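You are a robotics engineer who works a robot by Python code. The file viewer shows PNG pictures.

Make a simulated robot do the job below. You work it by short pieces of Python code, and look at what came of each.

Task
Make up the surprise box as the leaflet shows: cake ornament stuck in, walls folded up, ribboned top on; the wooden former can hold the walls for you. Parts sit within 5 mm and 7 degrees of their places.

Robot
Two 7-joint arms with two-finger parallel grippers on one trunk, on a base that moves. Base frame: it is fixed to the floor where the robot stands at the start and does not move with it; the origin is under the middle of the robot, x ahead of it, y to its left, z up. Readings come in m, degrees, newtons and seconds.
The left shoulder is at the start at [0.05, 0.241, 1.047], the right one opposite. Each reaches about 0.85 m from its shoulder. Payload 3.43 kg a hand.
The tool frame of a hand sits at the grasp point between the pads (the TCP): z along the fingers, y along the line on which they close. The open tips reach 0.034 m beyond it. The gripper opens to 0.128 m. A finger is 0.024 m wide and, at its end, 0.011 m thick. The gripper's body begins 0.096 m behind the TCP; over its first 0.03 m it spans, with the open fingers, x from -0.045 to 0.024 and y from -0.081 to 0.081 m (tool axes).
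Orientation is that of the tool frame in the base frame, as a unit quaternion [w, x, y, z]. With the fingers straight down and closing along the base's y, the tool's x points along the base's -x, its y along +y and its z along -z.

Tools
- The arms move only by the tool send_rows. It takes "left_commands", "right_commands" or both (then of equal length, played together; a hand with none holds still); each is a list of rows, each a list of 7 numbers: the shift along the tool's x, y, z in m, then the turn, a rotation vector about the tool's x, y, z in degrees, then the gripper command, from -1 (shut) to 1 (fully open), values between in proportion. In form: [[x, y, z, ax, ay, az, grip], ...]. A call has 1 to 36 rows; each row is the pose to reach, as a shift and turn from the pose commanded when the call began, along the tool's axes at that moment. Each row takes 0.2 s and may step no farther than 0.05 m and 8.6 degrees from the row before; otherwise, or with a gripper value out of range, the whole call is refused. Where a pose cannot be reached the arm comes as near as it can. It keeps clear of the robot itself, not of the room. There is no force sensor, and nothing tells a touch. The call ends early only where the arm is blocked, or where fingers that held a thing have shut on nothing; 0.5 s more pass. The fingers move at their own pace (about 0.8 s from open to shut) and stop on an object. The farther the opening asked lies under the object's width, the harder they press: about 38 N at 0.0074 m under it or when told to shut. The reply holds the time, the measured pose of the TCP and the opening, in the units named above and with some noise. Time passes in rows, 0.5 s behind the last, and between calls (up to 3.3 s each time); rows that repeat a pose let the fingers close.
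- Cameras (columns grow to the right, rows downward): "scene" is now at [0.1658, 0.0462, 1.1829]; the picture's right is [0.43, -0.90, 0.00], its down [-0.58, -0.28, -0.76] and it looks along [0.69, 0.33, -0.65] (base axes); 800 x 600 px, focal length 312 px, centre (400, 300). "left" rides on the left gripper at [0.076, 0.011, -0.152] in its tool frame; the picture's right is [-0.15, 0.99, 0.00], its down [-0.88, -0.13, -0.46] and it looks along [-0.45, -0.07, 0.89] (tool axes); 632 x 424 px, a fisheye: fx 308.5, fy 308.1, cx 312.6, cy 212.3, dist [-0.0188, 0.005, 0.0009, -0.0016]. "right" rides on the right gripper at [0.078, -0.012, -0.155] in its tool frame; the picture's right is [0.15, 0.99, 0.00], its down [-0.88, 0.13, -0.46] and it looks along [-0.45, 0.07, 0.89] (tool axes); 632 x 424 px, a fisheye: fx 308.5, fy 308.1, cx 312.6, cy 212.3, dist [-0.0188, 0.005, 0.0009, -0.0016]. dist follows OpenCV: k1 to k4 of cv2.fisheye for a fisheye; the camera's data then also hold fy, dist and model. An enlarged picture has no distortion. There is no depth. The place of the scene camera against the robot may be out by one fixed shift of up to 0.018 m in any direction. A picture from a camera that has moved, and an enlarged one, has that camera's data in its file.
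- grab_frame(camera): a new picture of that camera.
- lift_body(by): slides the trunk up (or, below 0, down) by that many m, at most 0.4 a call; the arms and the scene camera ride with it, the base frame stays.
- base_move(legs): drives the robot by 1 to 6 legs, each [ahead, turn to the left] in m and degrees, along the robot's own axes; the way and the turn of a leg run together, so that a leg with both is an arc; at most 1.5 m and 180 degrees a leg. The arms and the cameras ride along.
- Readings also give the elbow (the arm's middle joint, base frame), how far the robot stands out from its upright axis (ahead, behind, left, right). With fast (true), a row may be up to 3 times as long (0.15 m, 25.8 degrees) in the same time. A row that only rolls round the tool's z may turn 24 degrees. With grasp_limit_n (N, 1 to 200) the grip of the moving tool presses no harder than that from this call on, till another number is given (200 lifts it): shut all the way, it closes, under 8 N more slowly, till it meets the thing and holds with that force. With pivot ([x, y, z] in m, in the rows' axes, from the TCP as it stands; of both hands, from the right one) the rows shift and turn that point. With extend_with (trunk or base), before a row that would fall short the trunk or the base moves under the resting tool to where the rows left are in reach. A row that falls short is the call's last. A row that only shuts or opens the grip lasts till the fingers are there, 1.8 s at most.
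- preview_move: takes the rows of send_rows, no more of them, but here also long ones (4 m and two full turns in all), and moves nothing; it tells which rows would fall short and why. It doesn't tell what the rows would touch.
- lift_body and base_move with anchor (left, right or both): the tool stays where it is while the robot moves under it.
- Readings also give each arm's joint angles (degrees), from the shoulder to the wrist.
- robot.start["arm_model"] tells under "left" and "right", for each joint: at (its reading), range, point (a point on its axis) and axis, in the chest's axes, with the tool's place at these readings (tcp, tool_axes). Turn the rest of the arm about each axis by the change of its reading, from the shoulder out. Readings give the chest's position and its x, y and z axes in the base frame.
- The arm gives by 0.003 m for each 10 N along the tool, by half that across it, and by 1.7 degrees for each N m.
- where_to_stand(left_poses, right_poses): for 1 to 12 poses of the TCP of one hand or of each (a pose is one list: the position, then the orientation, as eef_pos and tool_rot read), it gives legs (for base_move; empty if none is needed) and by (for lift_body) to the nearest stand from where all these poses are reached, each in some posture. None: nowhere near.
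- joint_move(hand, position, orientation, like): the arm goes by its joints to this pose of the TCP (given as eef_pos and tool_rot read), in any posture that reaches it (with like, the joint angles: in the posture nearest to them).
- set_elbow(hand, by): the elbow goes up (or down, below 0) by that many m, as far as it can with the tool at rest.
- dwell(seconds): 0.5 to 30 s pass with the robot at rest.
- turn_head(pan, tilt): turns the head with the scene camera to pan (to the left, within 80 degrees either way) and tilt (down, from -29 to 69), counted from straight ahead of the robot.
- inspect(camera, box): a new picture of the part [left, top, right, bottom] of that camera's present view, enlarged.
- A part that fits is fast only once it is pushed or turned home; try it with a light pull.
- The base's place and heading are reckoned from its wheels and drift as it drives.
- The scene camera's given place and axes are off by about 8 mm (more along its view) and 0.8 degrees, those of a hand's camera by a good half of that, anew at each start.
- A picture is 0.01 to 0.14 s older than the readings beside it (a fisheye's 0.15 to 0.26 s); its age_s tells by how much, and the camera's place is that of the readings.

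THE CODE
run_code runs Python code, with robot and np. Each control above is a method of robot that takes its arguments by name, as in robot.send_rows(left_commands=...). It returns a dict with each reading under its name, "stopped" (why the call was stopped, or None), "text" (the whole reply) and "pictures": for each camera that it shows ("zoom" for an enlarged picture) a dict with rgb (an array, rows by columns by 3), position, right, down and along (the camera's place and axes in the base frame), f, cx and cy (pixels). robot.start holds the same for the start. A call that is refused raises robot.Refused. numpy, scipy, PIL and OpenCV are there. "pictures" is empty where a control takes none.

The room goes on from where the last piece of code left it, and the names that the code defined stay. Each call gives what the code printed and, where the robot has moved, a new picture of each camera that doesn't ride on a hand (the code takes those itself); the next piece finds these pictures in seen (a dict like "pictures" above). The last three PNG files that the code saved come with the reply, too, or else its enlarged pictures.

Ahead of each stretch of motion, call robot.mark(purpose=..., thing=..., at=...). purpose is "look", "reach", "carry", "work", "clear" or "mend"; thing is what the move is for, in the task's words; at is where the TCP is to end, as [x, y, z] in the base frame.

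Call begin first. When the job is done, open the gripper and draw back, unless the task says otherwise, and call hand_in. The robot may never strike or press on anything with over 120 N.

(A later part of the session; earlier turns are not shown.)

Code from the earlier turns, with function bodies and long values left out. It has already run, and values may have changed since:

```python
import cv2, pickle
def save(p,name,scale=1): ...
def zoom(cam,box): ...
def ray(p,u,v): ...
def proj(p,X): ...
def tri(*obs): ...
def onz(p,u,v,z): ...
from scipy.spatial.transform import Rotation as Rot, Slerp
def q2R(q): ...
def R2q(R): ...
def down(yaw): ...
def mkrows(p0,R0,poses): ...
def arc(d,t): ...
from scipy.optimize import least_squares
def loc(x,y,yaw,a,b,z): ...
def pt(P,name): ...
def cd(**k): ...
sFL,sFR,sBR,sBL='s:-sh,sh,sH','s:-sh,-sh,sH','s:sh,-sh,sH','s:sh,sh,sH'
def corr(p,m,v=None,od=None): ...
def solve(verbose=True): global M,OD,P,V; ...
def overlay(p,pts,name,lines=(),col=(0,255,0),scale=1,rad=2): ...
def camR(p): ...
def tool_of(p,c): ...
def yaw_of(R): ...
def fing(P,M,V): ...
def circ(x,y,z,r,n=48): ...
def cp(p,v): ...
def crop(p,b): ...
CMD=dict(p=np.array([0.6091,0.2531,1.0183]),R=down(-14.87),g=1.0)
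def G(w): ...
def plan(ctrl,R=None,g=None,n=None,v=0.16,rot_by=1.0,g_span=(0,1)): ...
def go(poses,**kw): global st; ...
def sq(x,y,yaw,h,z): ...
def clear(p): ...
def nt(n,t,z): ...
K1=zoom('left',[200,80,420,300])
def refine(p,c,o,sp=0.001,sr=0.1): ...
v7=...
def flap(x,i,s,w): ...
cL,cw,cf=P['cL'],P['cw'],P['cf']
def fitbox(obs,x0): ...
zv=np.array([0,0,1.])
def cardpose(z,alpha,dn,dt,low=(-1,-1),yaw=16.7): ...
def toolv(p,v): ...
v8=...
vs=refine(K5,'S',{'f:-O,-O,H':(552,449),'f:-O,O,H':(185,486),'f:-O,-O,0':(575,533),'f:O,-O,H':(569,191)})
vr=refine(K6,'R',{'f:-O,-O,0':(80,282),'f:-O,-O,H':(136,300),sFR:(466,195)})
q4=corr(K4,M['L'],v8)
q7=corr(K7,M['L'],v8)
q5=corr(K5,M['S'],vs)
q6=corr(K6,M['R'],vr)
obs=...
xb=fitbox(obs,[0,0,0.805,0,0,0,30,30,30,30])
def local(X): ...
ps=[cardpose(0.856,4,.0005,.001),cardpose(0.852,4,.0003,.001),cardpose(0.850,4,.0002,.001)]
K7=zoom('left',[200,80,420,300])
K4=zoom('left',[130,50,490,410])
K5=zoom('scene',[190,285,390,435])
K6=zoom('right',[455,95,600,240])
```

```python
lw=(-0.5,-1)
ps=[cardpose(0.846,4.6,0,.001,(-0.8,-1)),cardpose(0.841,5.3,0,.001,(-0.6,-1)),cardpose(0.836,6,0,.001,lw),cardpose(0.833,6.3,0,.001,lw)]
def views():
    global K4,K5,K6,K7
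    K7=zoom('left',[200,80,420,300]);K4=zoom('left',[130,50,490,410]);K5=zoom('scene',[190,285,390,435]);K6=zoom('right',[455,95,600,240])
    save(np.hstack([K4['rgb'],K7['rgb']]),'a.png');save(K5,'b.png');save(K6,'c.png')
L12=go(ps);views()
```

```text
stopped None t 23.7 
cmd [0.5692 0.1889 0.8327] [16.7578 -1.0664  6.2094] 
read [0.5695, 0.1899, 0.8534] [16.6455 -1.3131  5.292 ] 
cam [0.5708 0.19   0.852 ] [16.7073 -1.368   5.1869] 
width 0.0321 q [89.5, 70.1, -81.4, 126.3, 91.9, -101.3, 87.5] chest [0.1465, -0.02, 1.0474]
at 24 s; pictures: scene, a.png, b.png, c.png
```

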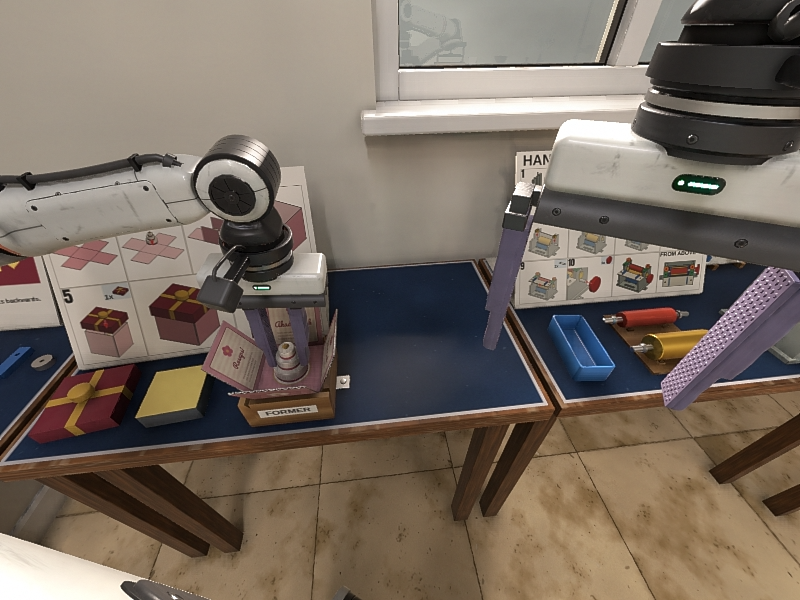

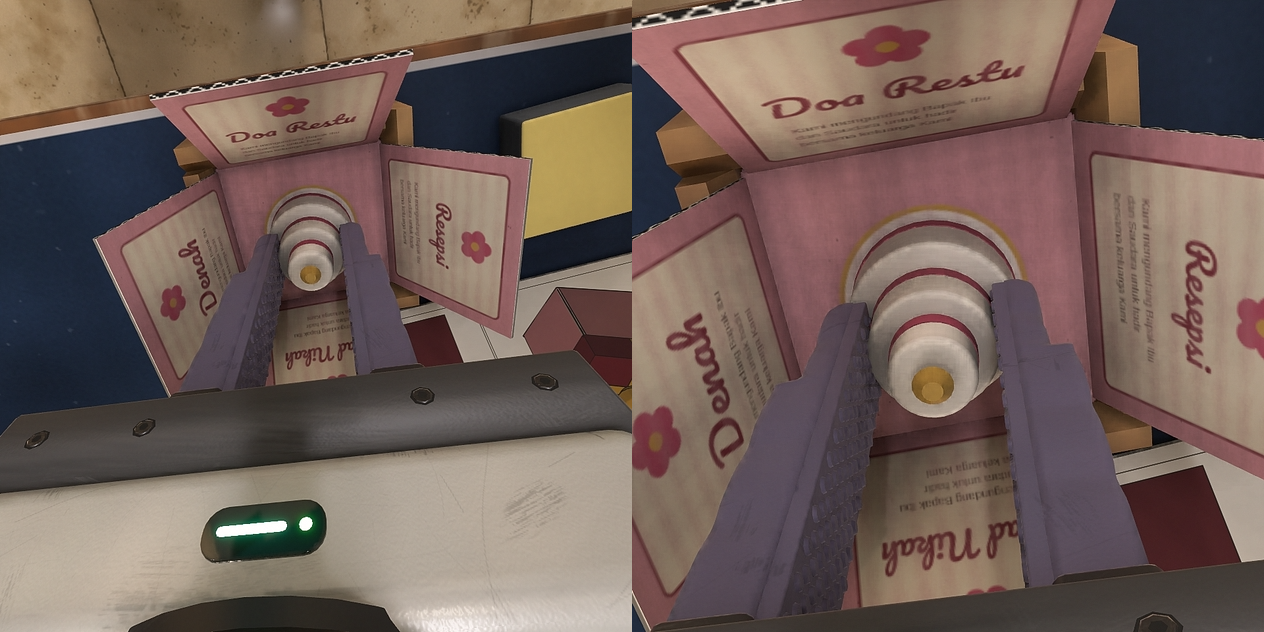

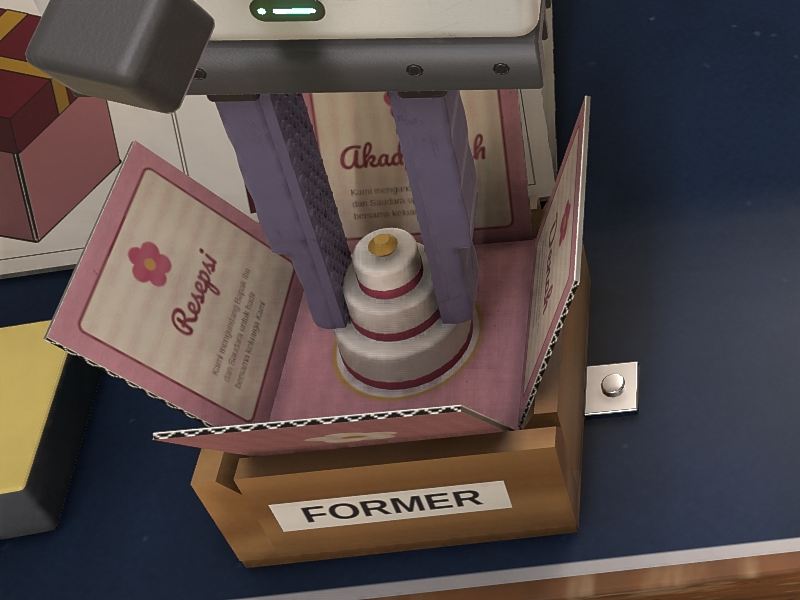

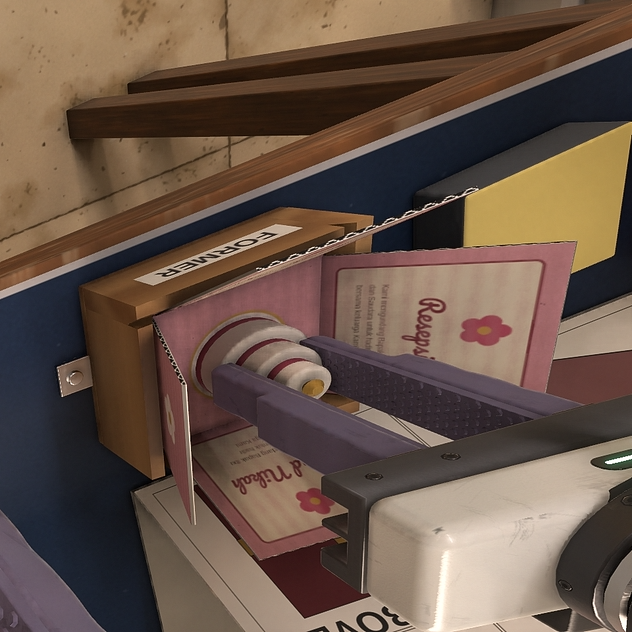

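```python
def dirv(a): return (np.cos(np.radians(a)),np.sin(np.radians(a)))
ps=[cardpose(0.832,6,-0.0003*dirv(a)[0]*-1,0.0005*dirv(a)[1],dirv(a)) for a in (222,195,168,140,112,85,65)]
L13=go(ps);views()
```

```text
stopped None t 25.7 
cmd [0.5713 0.2003 0.8317] [16.7443  0.8542 -5.9391] 
read [0.571, 0.2013, 0.8337] [16.7308  0.6078 -6.115 ] 
cam [0.5707 0.2009 0.8335] [16.9498  0.6302 -6.0475] 
width 0.0324 q [85.4, 80.3, -80.8, 125.4, 95.6, -89.3, 76.9] chest [0.1483, -0.0191, 1.0472]
at 26 s; pictures: scene, a.png, b.png, c.png
```

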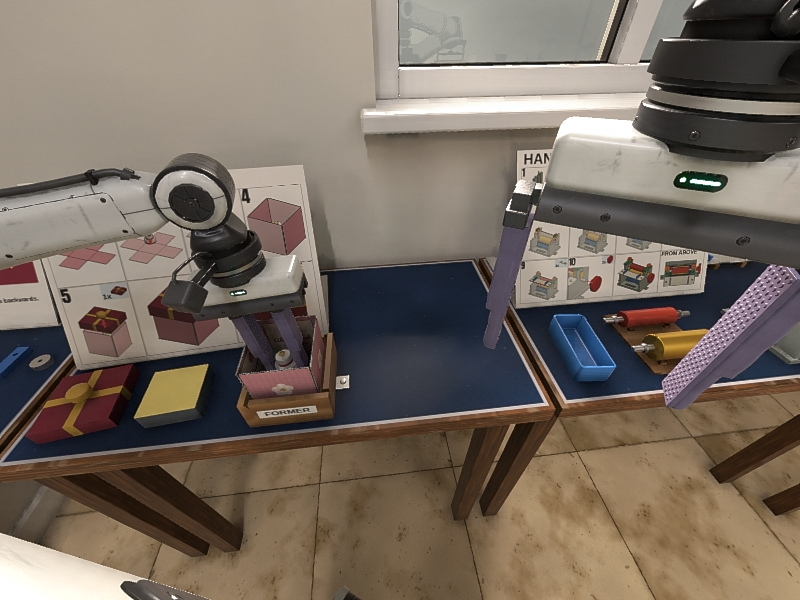

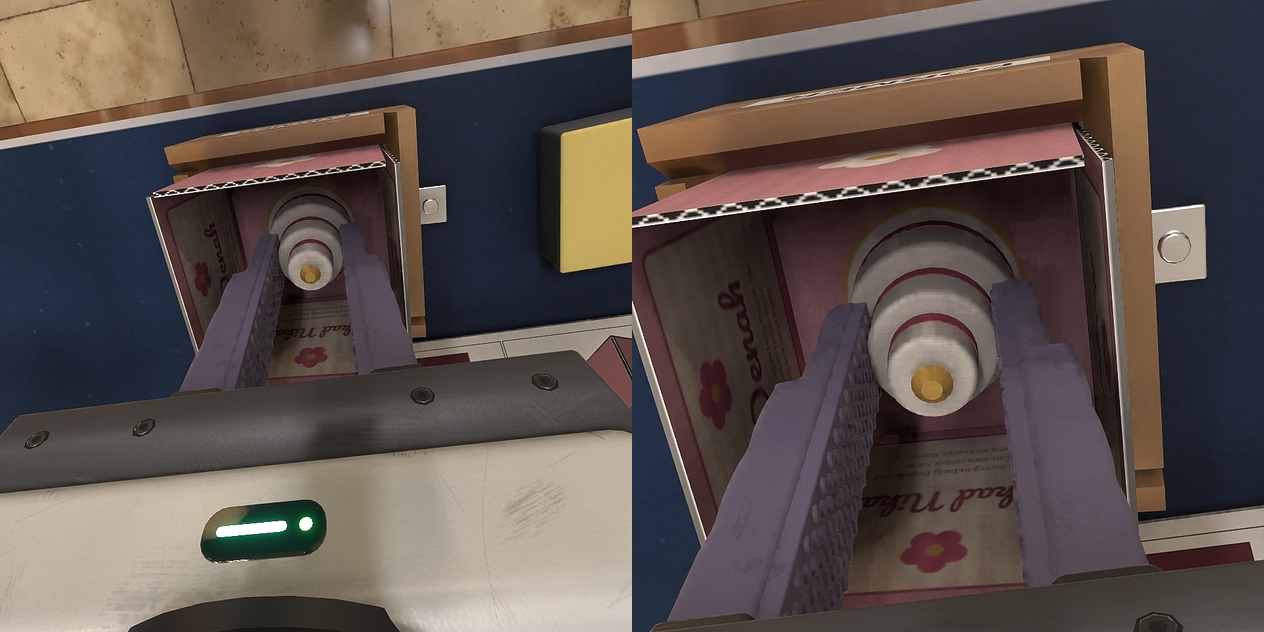

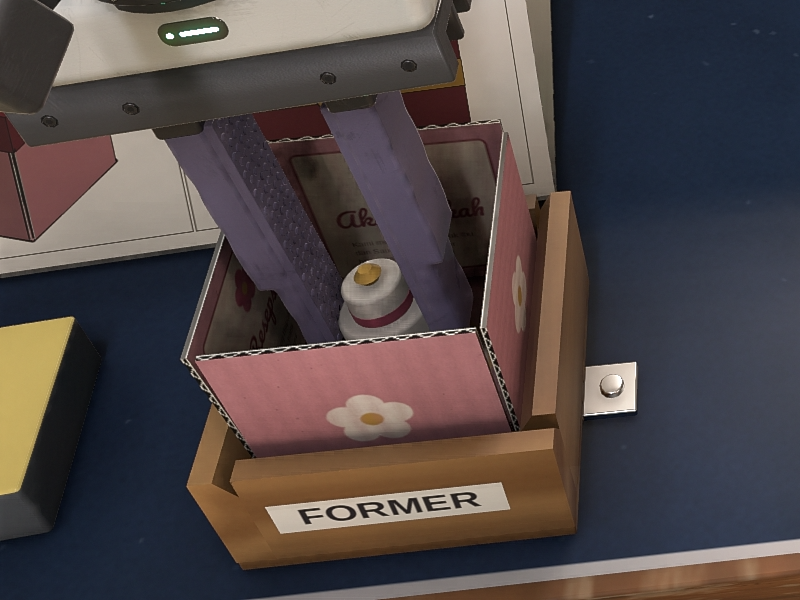

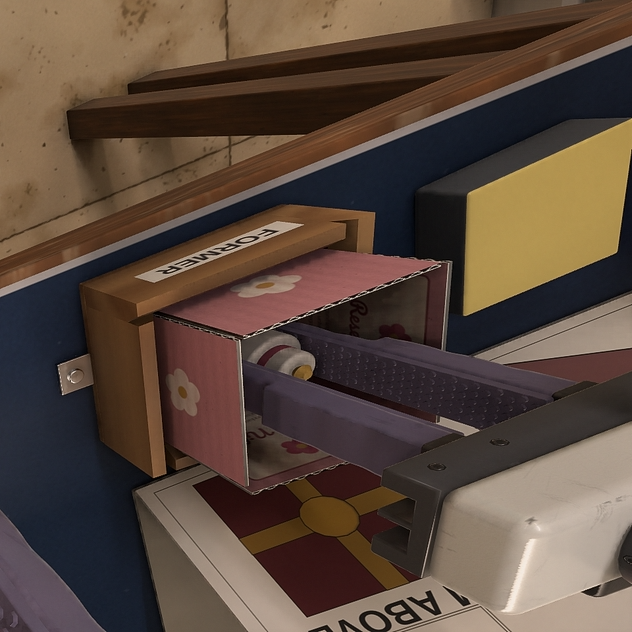

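```python
robot.mark(purpose='work',thing='walls of the surprise box in the wooden former',at=[0.5705,0.194,0.807])
ps=[cardpose(z_,a_,0,0,dirv(65)) for z_,a_ in ((0.830,4.2),(0.826,1.8),(0.820,0),(0.814,0),(0.810,0),(0.807,0),(0.807,0))]
L14=go(ps);views()
Kb=dict(K4=K4,K5=K5,K6=K6,K7=K7)
```

```text
stopped None t 27.3 
cmd [0.5705 0.194  0.807 ] [16.7  0.  -0. ] 
read [0.571, 0.1944, 0.812] [16.9086 -0.0965  0.1302] 
cam [0.5714 0.1954 0.8105] [16.8691 -0.0206  0.2222] 
width 0.0324 q [83.5, 75.1, -82.8, 126.3, 89.1, -91.8, 82.9] chest [0.148, -0.0192, 1.0473]
at 27 s; pictures: scene, a.png, b.png, c.png
```

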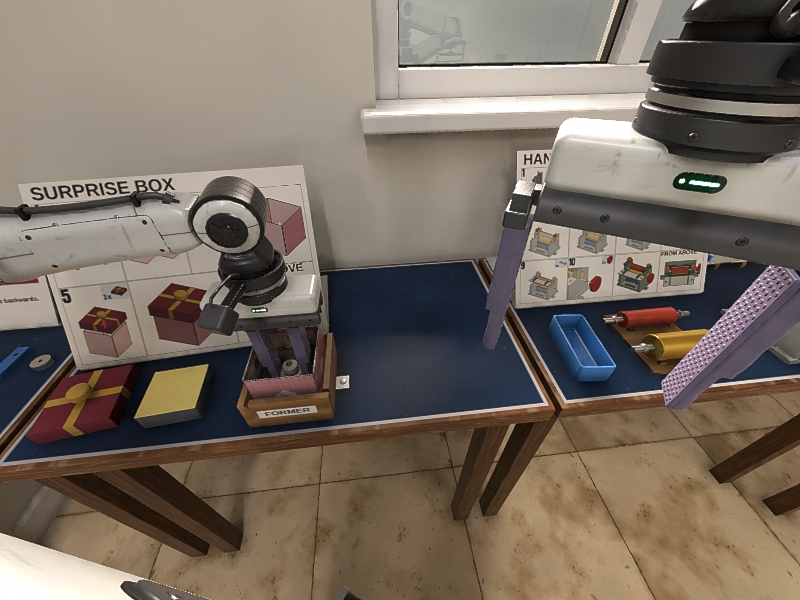

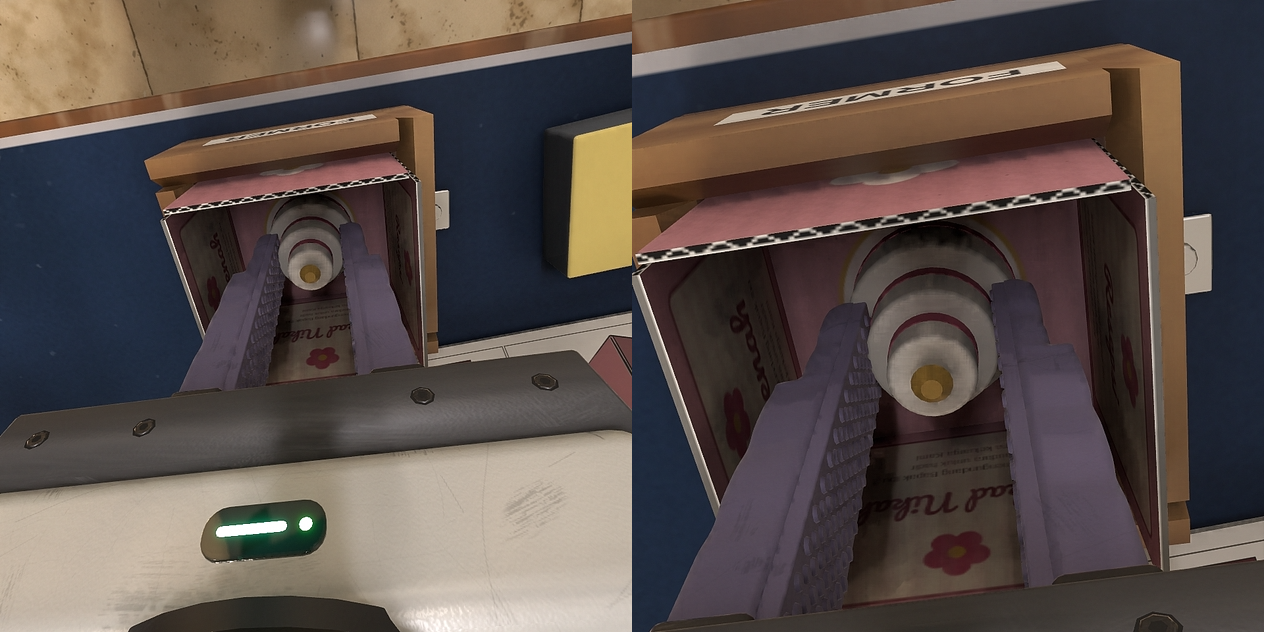

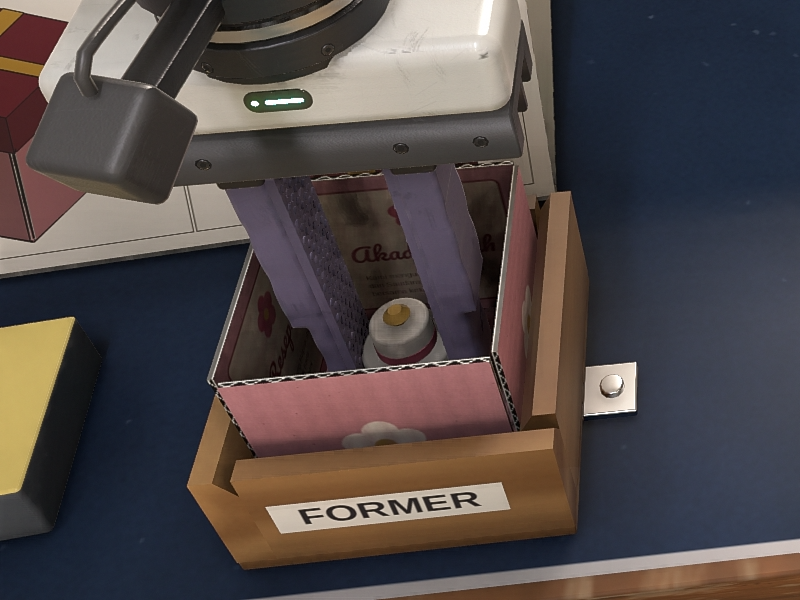

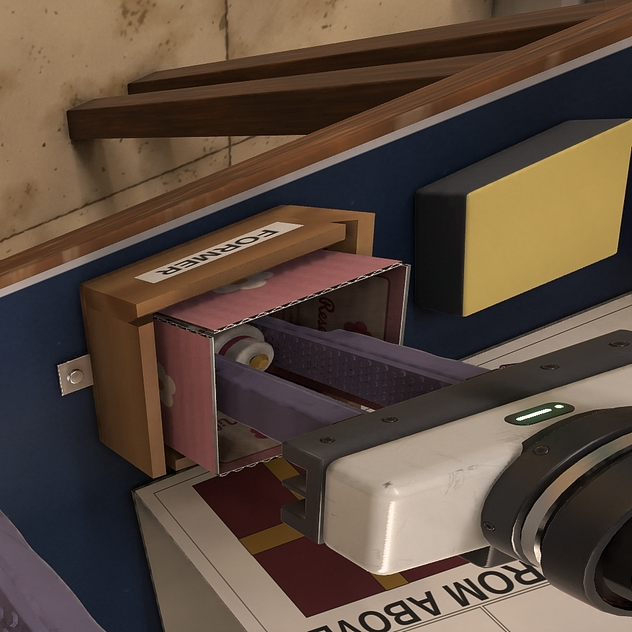

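```python
robot.mark(purpose='work',thing='cake ornament',at=[0.5705,0.194,0.818])
L15=go([cardpose(z_,0,0,0) for z_ in (0.812,0.815,0.818)]);views()
```

```text
stopped None t 28.2 
cmd [0.5705 0.194  0.818 ] [16.7  0.  -0. ] 
read [0.5709, 0.1947, 0.8184] [16.9085  0.     -0.    ] 
cam [0.5699 0.1954 0.8183] [16.9398 -0.0446  0.0208] 
width 0.0324 q [84.2, 75.1, -82.0, 126.3, 90.2, -92.8, 83.0] chest [0.1485, -0.0191, 1.0471]
at 28 s; pictures: scene, a.png, b.png, c.png
```

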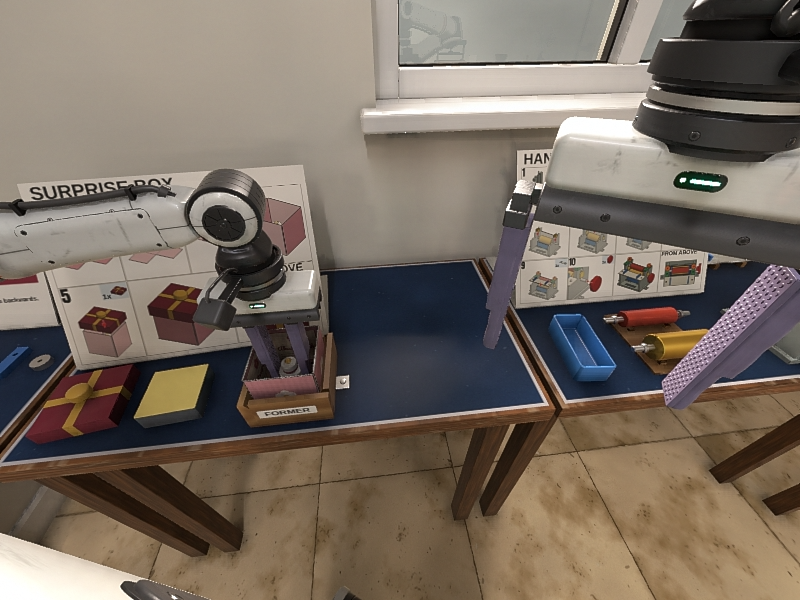

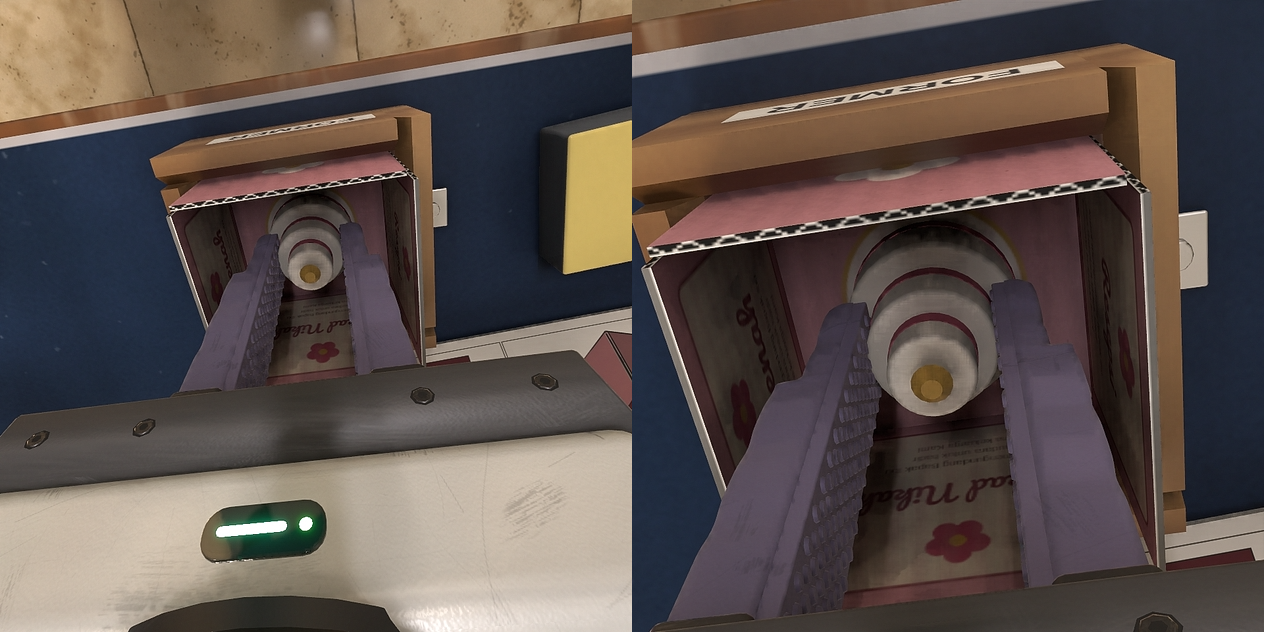

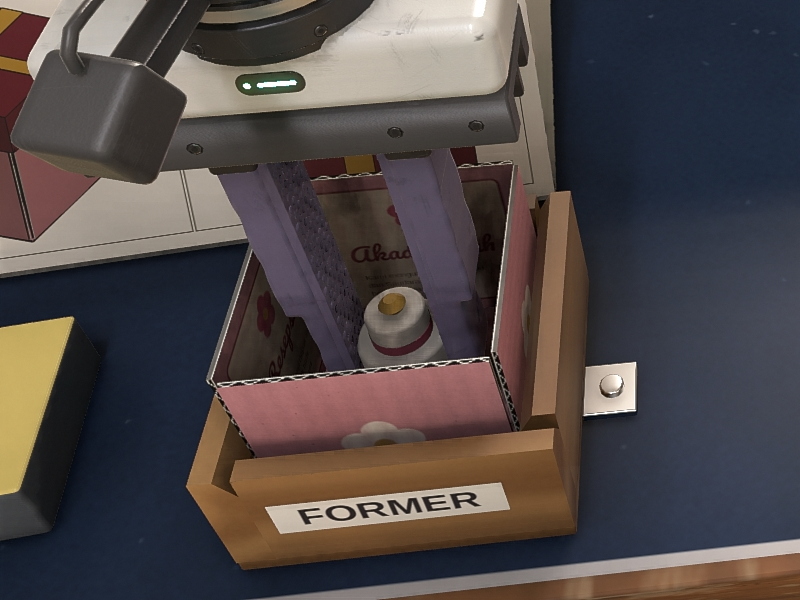

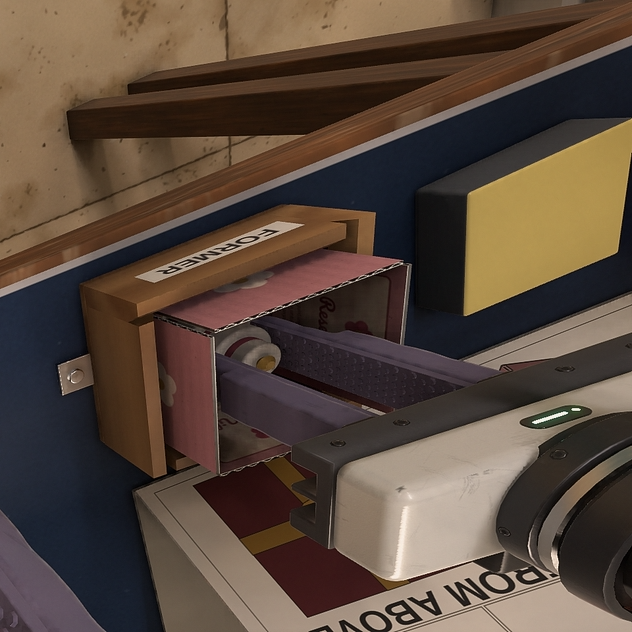

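```python
robot.mark(purpose='mend',thing='cake ornament',at=[0.5705,0.194,0.805])
L16=go([cardpose(z_,0,0,0) for z_ in (0.826,0.832,0.831,0.823,0.815,0.810,0.806,0.805,0.805,0.805)])
views();Kc=dict(K4=K4,K5=K5,K6=K6,K7=K7)
robot.mark(purpose='work',thing='cake ornament',at=[0.5705,0.194,0.815])
L17=go([cardpose(z_,0,0,0) for z_ in (0.810,0.812,0.8135,0.815)]);views()
save(np.hstack([Kc['K5']['rgb'][140:580,170:610],K5['rgb'][140:580,170:610]]),'b.png',1.5)
save(np.hstack([Kc['K7']['rgb'],K7['rgb']]),'a.png')
```

```text
stopped None t 30.3 
cmd [0.5705 0.194  0.805 ] [16.7  0.  -0. ] 
read [0.569, 0.1944, 0.8121] [16.9085  0.0168  0.1134] 
cam [0.571  0.1951 0.812 ] [16.942  -0.065   0.0916] 
width 0.0324 q [82.8, 75.0, -82.0, 126.2, 89.1, -92.1, 82.9] chest [0.1474, -0.0186, 1.047]
stopped None t 31.5 
cmd [0.5705 0.194  0.815 ] [16.7  0.  -0. ] 
read [0.5707, 0.1956, 0.8152] [16.9085  0.     -0.    ] 
cam [0.5716 0.1953 0.8152] [16.8942  0.0421 -0.0275] 
width 0.0324 q [83.1, 75.0, -81.5, 126.3, 89.7, -92.6, 82.9] chest [0.1498, -0.018, 1.0468]
at 32 s; pictures: scene, c.png, b.png, a.png
```

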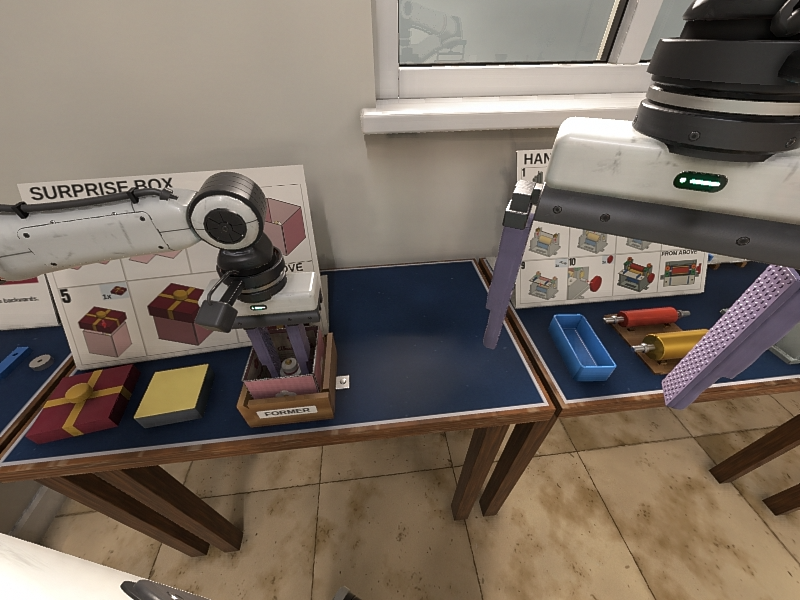

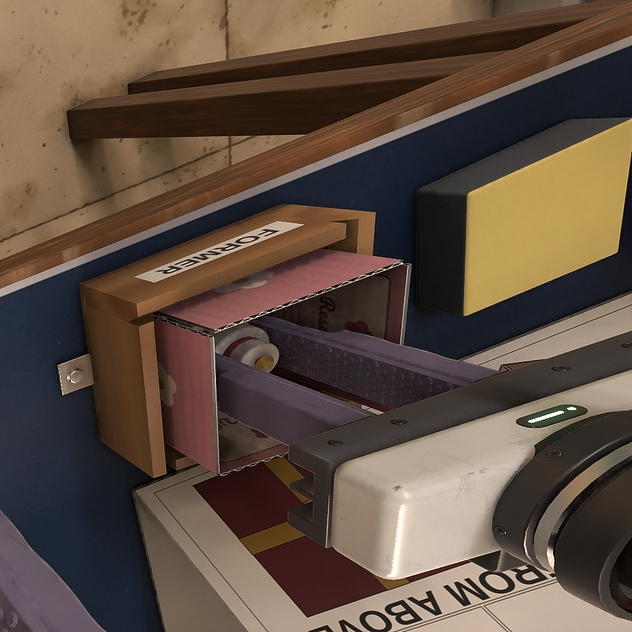

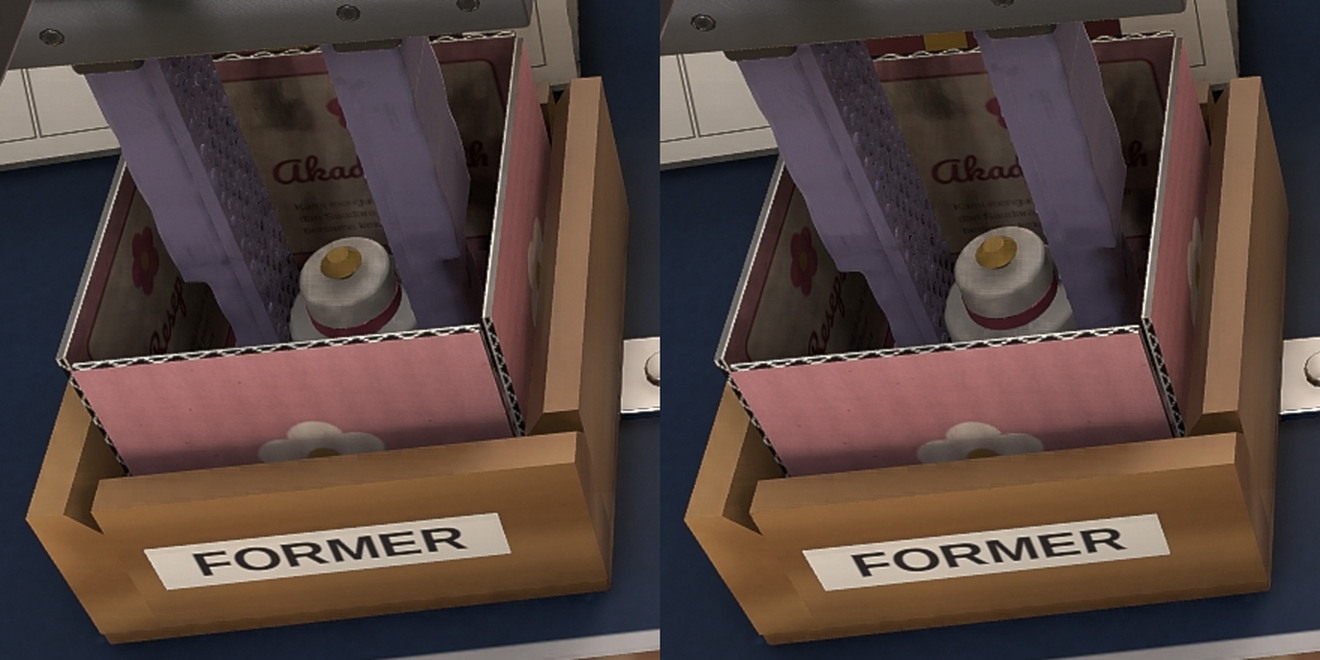

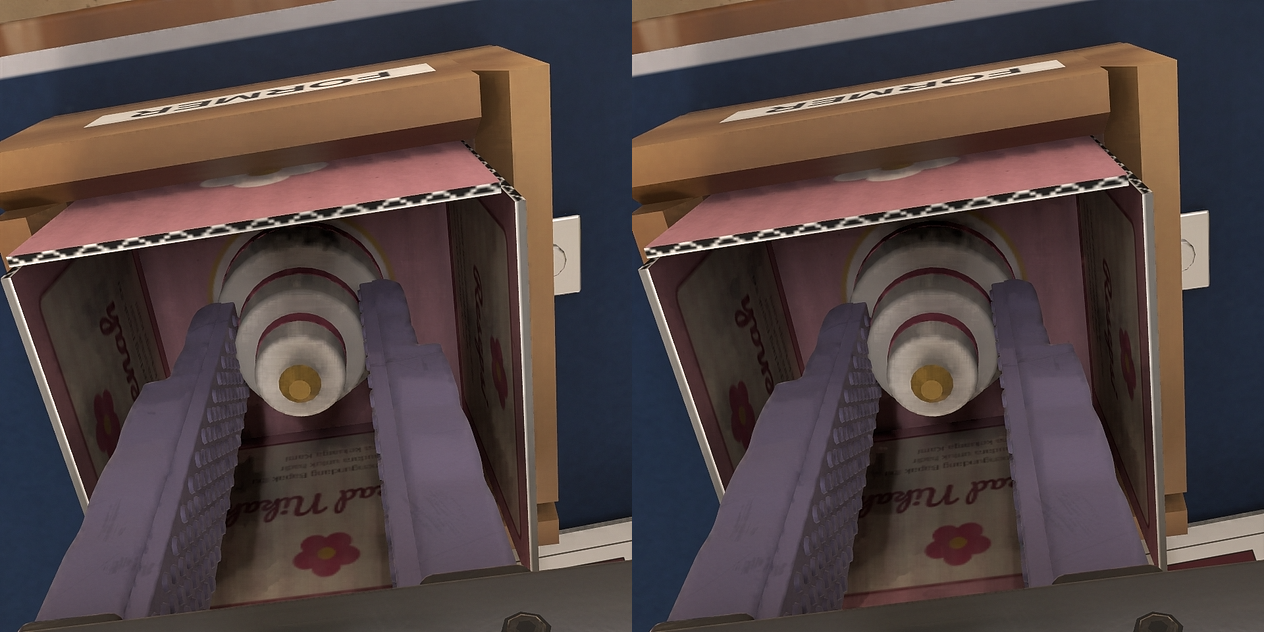

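```python
def fine():
    return zoom('scene',[222,318,356,418])
Zref=fine()
def shift(a,b,box):
    x0,y0,x1,y1=box
    A=cv2.GaussianBlur(cv2.cvtColor(a,cv2.COLOR_RGB2GRAY).astype(np.float32),(0,0),1.2);B=cv2.GaussianBlur(cv2.cvtColor(b,cv2.COLOR_RGB2GRAY).astype(np.float32),(0,0),1.2)
    T=A[y0:y1,x0:x1];m=30
    r=cv2.matchTemplate(B[y0-m:y1+m,x0-m:x1+m],T,cv2.TM_CCOEFF_NORMED);_,_,_,l=cv2.minMaxLoc(r)
    W=np.array([[1,0,x0-m+l[0]],[0,1,y0-m+l[1]]],np.float32)
    cc,W=cv2.findTransformECC(T,B,W,cv2.MOTION_TRANSLATION,(3,100,1e-6),None,1)
    return W[:,2]-[x0,y0]
def ppm(p,X): q=cp(p,'S9');return proj(q,X+[0,0,.001])[0]-proj(q,X)[0]
g1=ppm(K5,np.array([P['fx'],P['fy'],0.81]));g2=ppm(K5,loc(P['fx'],P['fy'],16.85,-.046,0,0.84));print(g1,g2)
for nm,k in (('press1',Kb),('press2',Kc)):
    sc=shift(K5['rgb'],k['K5']['rgb'],(370,295,428,345));sb=shift(K5['rgb'],k['K5']['rgb'],(470,352,515,400));sf=shift(K5['rgb'],k['K5']['rgb'],(260,475,520,540))
    print(nm,'cake',(sc-sf),(sc-sf)@g1/(g1@g1),'box',(sb-sf),(sb-sf)@g2/(g2@g2))
```

```text
[-0.644  -1.6698] [-0.7985 -1.801 ]
press1 cake [1.9492 7.1803] -4.135229246130175 box [-0.0771  0.1947] -0.07448920193215634
press2 cake [2.306  7.8569] -4.55969954672736 box [-0.1939  0.2224] -0.06329201691137949
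at 32 s; pictures: 194_zoom.png
```

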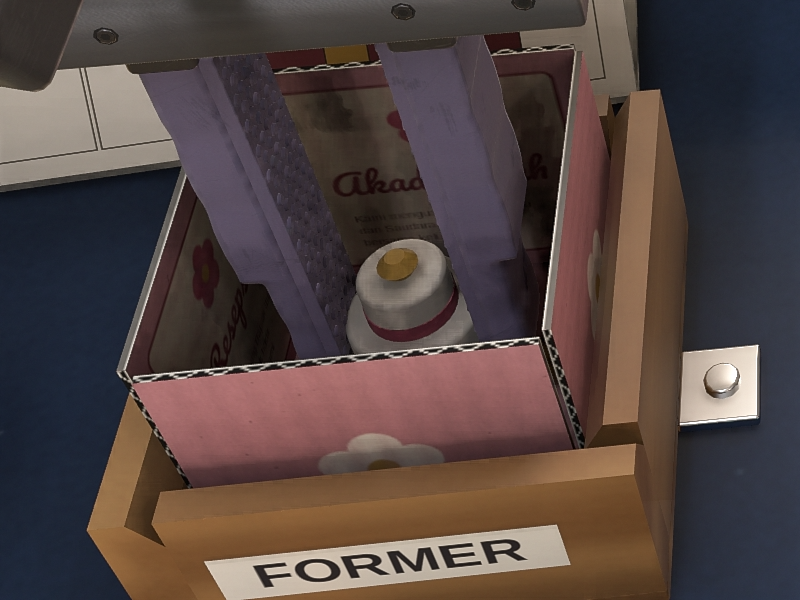

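```python
robot.mark(purpose='mend',thing='cake ornament',at=[0.5705,0.194,0.805])
G1=ppm(Zref,np.array([P['fx'],P['fy'],0.81]));G2=ppm(Zref,loc(P['fx'],P['fy'],16.85,-.046,0,0.84))
FINE=[]
def meas():
    Z=fine();FINE.append((CMD['p'][2],Z))
    sc=shift(Zref['rgb'],Z['rgb'],(360,238,448,325));sb=shift(Zref['rgb'],Z['rgb'],(505,332,575,400));sf=shift(Zref['rgb'],Z['rgb'],(195,480,580,560))
    e=lambda s,g:(round(float(s@g/(g@g)),2),round(float((s[0]*g[1]-s[1]*g[0])/(g@g)),2))
    print('>>> free line %.2f'%((CMD['p'][2]-0.815)*1000),'cake',e(sc-sf,G1),'box',e(sb-sf,G2))
go([cardpose(z_,0,0,0) for z_ in (0.825,0.84,0.85,0.85,0.838,0.824,0.815,0.810,0.806,0.804,0.804,0.804,0.804,0.804)]);meas()
robot.mark(purpose='work',thing='cake ornament',at=[0.5705,0.194,0.812])
go([cardpose(z_,0,0,0) for z_ in (0.808,0.8105,0.8112)]);meas()
```

```text
stopped None t 34.4 
cmd [0.5705 0.194  0.804 ] [16.7  0.  -0. ] 
read [0.5696, 0.1944, 0.8111] [16.9086 -0.0965  0.1302] 
cam [0.5708 0.1943 0.8108] [16.9346 -0.0871  0.0891] 
width 0.0324 q [84.1, 75.1, -83.5, 126.3, 89.3, -91.7, 82.9] chest [0.1488, -0.0193, 1.0486]
>>> free line -11.00 cake (-4.8, 0.74) box (-0.1, 0.06)
stopped None t 35.2 
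cmd [0.5705 0.194  0.8112] [16.7  0.  -0. ] 
read [0.5701, 0.1945, 0.8111] [16.7952  0.2268 -0.0335] 
cam [0.572  0.195  0.8113] [16.813   0.2755  0.1327] 
width 0.0324 q [84.2, 75.1, -83.3, 126.2, 89.5, -91.8, 82.8] chest [0.1491, -0.0186, 1.0473]
>>> free line -3.80 cake (-4.17, 0.43) box (-0.07, 0.0)
at 35 s; pictures: scene, 198_zoom.png, 202_zoom.png
```

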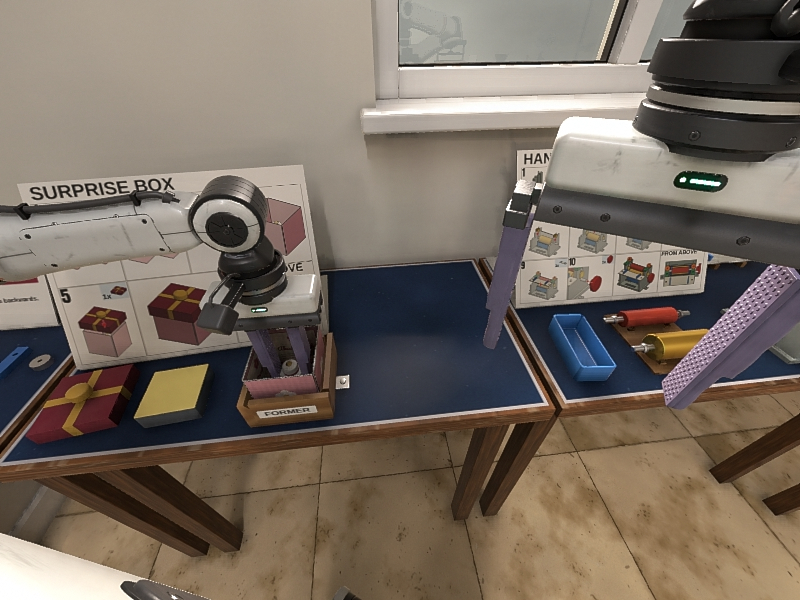

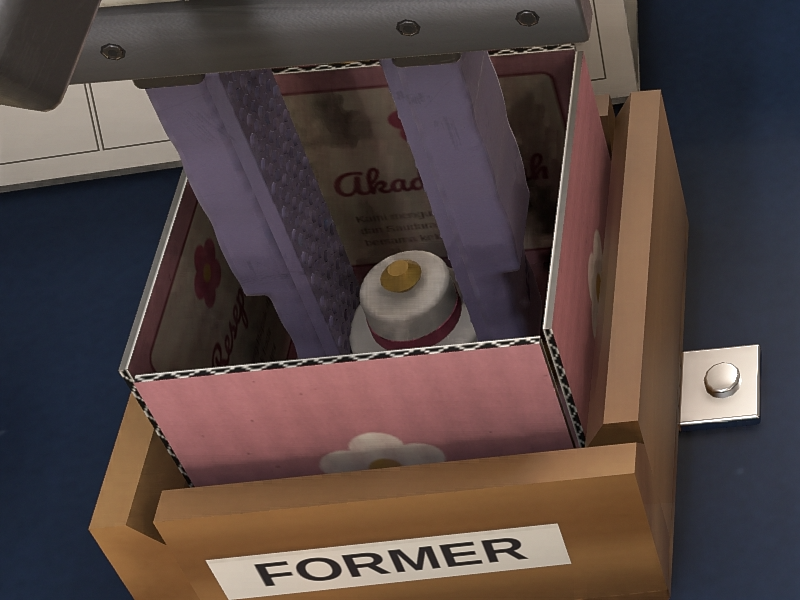

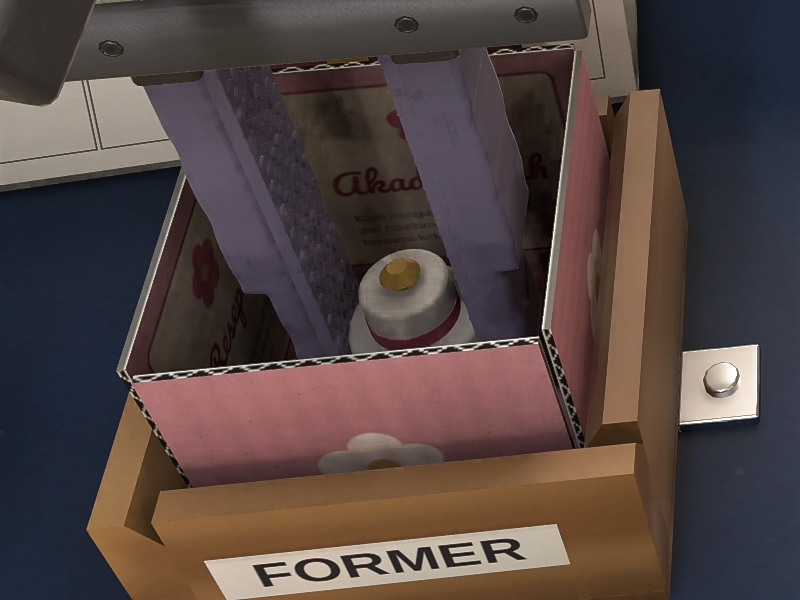

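```python
K7ref=K7;K4ref=K4
def onplane(q,u,v,n_,d):
    o,dd=ray(q,u,v);return o+dd*(d-o@n_)/(dd@n_)
nf=loc(0,0,P['fyaw'],1,0,0);tf=loc(0,0,P['fyaw'],0,1,0);cf0=np.array([P['fx'],P['fy'],0])
qr7=cp(K7ref,'L17');qr4=cp(K4ref,'L17')
feat=[(0,(500,186),zv,0.8405),(0,(540,66),zv,0.8067),(0,(478,76),zv,0.8067),(0,(562,252),zv,0.752),(0,(120,110),nf,cf0@nf-P['O']),(0,(400,70),nf,cf0@nf-P['O']),(0,(260,90),nf,cf0@nf-P['O']),(0,(326,543),nf,cf0@nf+0.045),(0,(300,495),nf,cf0@nf+0.045),(0,(70,242),zv,0.8405),(0,(260,215),zv,0.8405),(0,(540,502),zv,0.8067),(0,(110,330),tf,cf0@tf-0.045),
 (1,(170,212),zv,0.8405),(1,(158,170),zv,0.8067),(1,(560,128),zv,0.778),(1,(565,268),zv,0.778)]
def handshift(k7,k4):
    X=[];D=[];Q=[]
    for i,(u,v),n_,d in feat:
        q=(qr7,qr4)[i];im=(k7,k4)[i]
        try: s=shift(q['rgb'],im['rgb'],(u-22,v-22,u+22,v+22))
        except Exception as e: continue
        X.append(onplane(q,u,v,n_,d));D.append(s+[u,v]);Q.append(q)
    c=np.array([P['fx'],P['fy'],0.76])
    f=lambda x:np.concatenate([proj(q,c+Rot.from_rotvec(-x[3:],degrees=True).apply(a-c-x[:3]/1000))[0]-d for q,a,d in zip(Q,X,D)])
    s=least_squares(f,np.zeros(6),loss='cauchy',f_scale=0.3)
    print('hand shift at cake foot mm/deg',np.round(s.x,2),'med res',np.round(np.median(np.abs(s.fun)),2),'cake in hand px',np.round(shift(qr7['rgb'],k7['rgb'],(255,300,345,420)),2))
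handshift(Kb['K7'],Kb['K4']);handshift(Kc['K7'],Kc['K4'])
def hm():
    a=zoom('left',[200,80,420,300]);b=zoom('left',[130,50,490,410]);handshift(a,b);return a
_=hm()
```

```text
hand shift at cake foot mm/deg [-0.07  0.26 -3.65 -0.01  0.05 -0.01] med res 0.1 cake in hand px [-0.08 -0.1 ]
hand shift at cake foot mm/deg [-0.46 -0.12 -3.53  0.07  0.02 -0.04] med res 0.09 cake in hand px [-0.05  0.09]
hand shift at cake foot mm/deg [-0.65  0.07 -3.57  0.05  0.12 -0.04] med res 0.09 cake in hand px [-0.06  0.16]
at 35 s; pictures: 204_zoom.png, 205_zoom.png
```

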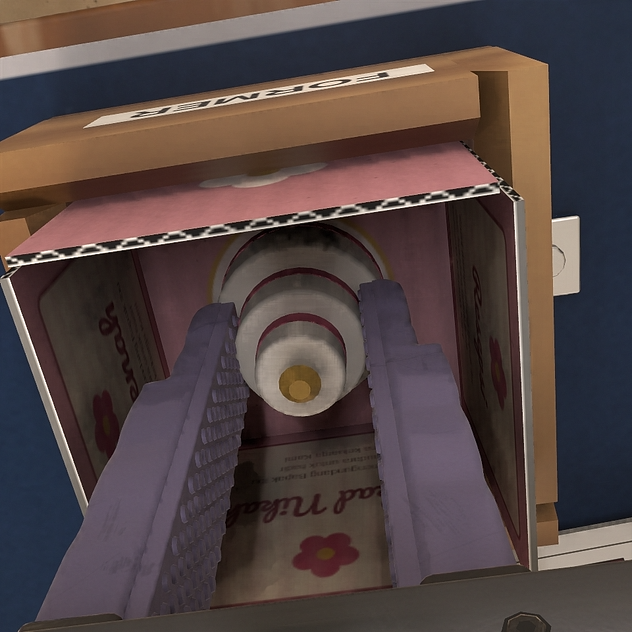

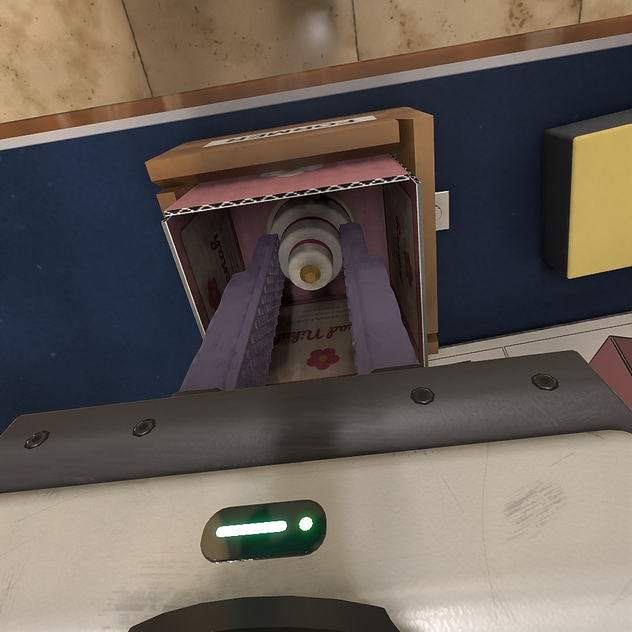

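```python
go([cardpose(0.8119,0,0,0)]);meas();_=hm()
save(_,'a.png')
```

```text
stopped None t 35.5 
cmd [0.5705 0.194  0.8119] [16.7  0.  -0. ] 
read [0.5717, 0.1943, 0.8119] [16.7952  0.1134 -0.0167] 
cam [0.5726 0.1952 0.8113] [16.8377  0.1778  0.1339] 
width 0.0324 q [84.2, 75.1, -83.3, 126.2, 89.4, -91.8, 82.8] chest [0.1492, -0.0185, 1.0474]
>>> free line -3.10 cake (-3.23, -0.02) box (-0.05, -0.01)
hand shift at cake foot mm/deg [ 0.02  0.26 -3.48  0.02  0.11 -0.04] med res 0.08 cake in hand px [-0.07  0.14]
at 36 s; pictures: scene, a.png
```

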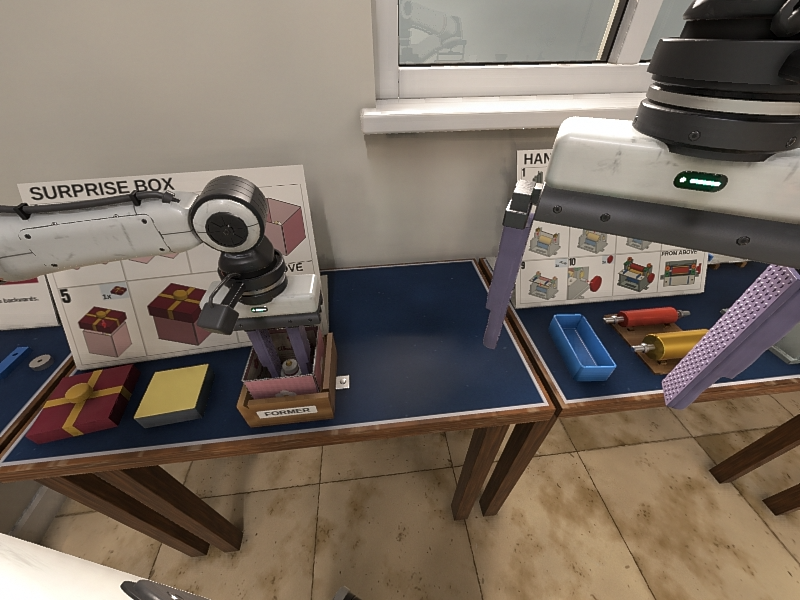

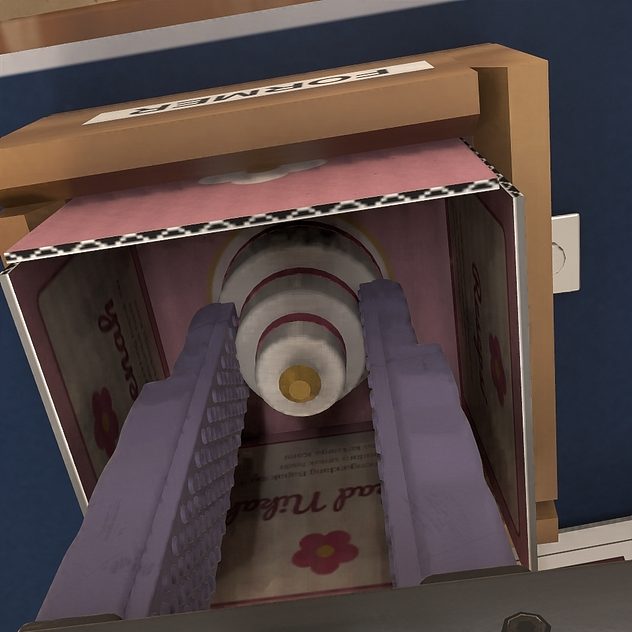

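```python
go([cardpose(0.8125,0,0,0)]);meas();_=hm()
save(_,'a.png')
```

```text
stopped None t 36.0 
cmd [0.5705 0.194  0.8125] [16.7  0.  -0. ] 
read [0.5719, 0.1949, 0.8134] [16.7953  0.0967 -0.1301] 
cam [0.5708 0.1952 0.812 ] [16.7689  0.1028  0.0771] 
width 0.0324 q [84.3, 75.1, -83.2, 126.2, 89.5, -91.9, 82.8] chest [0.1492, -0.0185, 1.0475]
>>> free line -2.50 cake (-2.18, 0.09) box (-0.0, 0.01)
hand shift at cake foot mm/deg [ 0.11  0.33 -3.41  0.02  0.07 -0.01] med res 0.1 cake in hand px [-0.07  0.12]
at 36 s; pictures: scene, a.png
```

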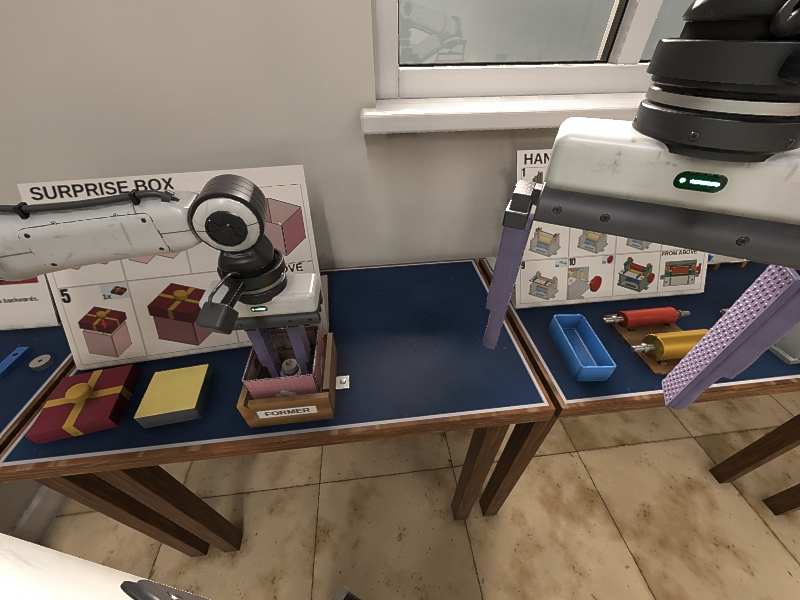

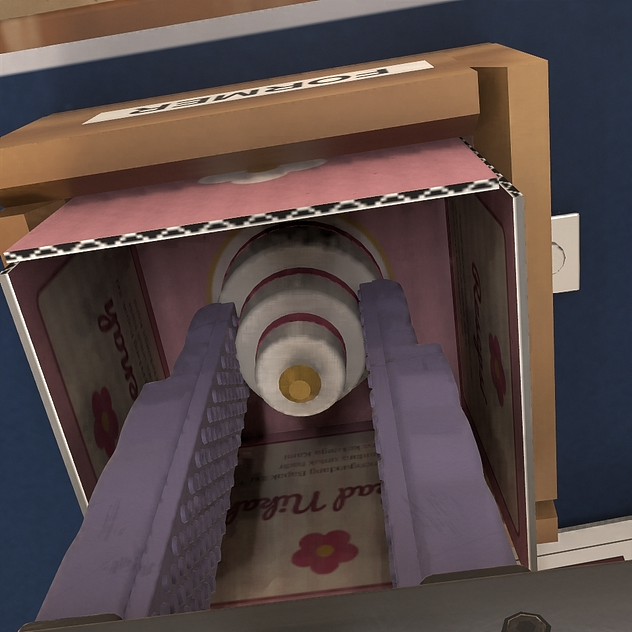

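```python
meas();_=hm();print(_['age_s'],FINE[-1][1]['age_s'])
r=robot.dwell(seconds=0.5);print(r['t'],r['left_eef_pos'])
meas();_=hm();print(_['age_s'],FINE[-1][1]['age_s'])
save(_,'a.png')
```

```text
>>> free line -2.50 cake (-2.19, 0.08) box (-0.0, 0.01)
hand shift at cake foot mm/deg [ 0.11  0.34 -3.42  0.02  0.07 -0.01] med res 0.09 cake in hand px [-0.07  0.12]
0.164 0.015
36.5 [0.5719, 0.195, 0.8134]
>>> free line -2.50 cake (-2.12, 0.06) box (-0.01, 0.01)
hand shift at cake foot mm/deg [ 0.21  0.36 -2.4   0.03  0.05  0.  ] med res 0.07 cake in hand px [-0.04  0.12]
0.175 0.026
at 37 s; pictures: scene, a.png
```

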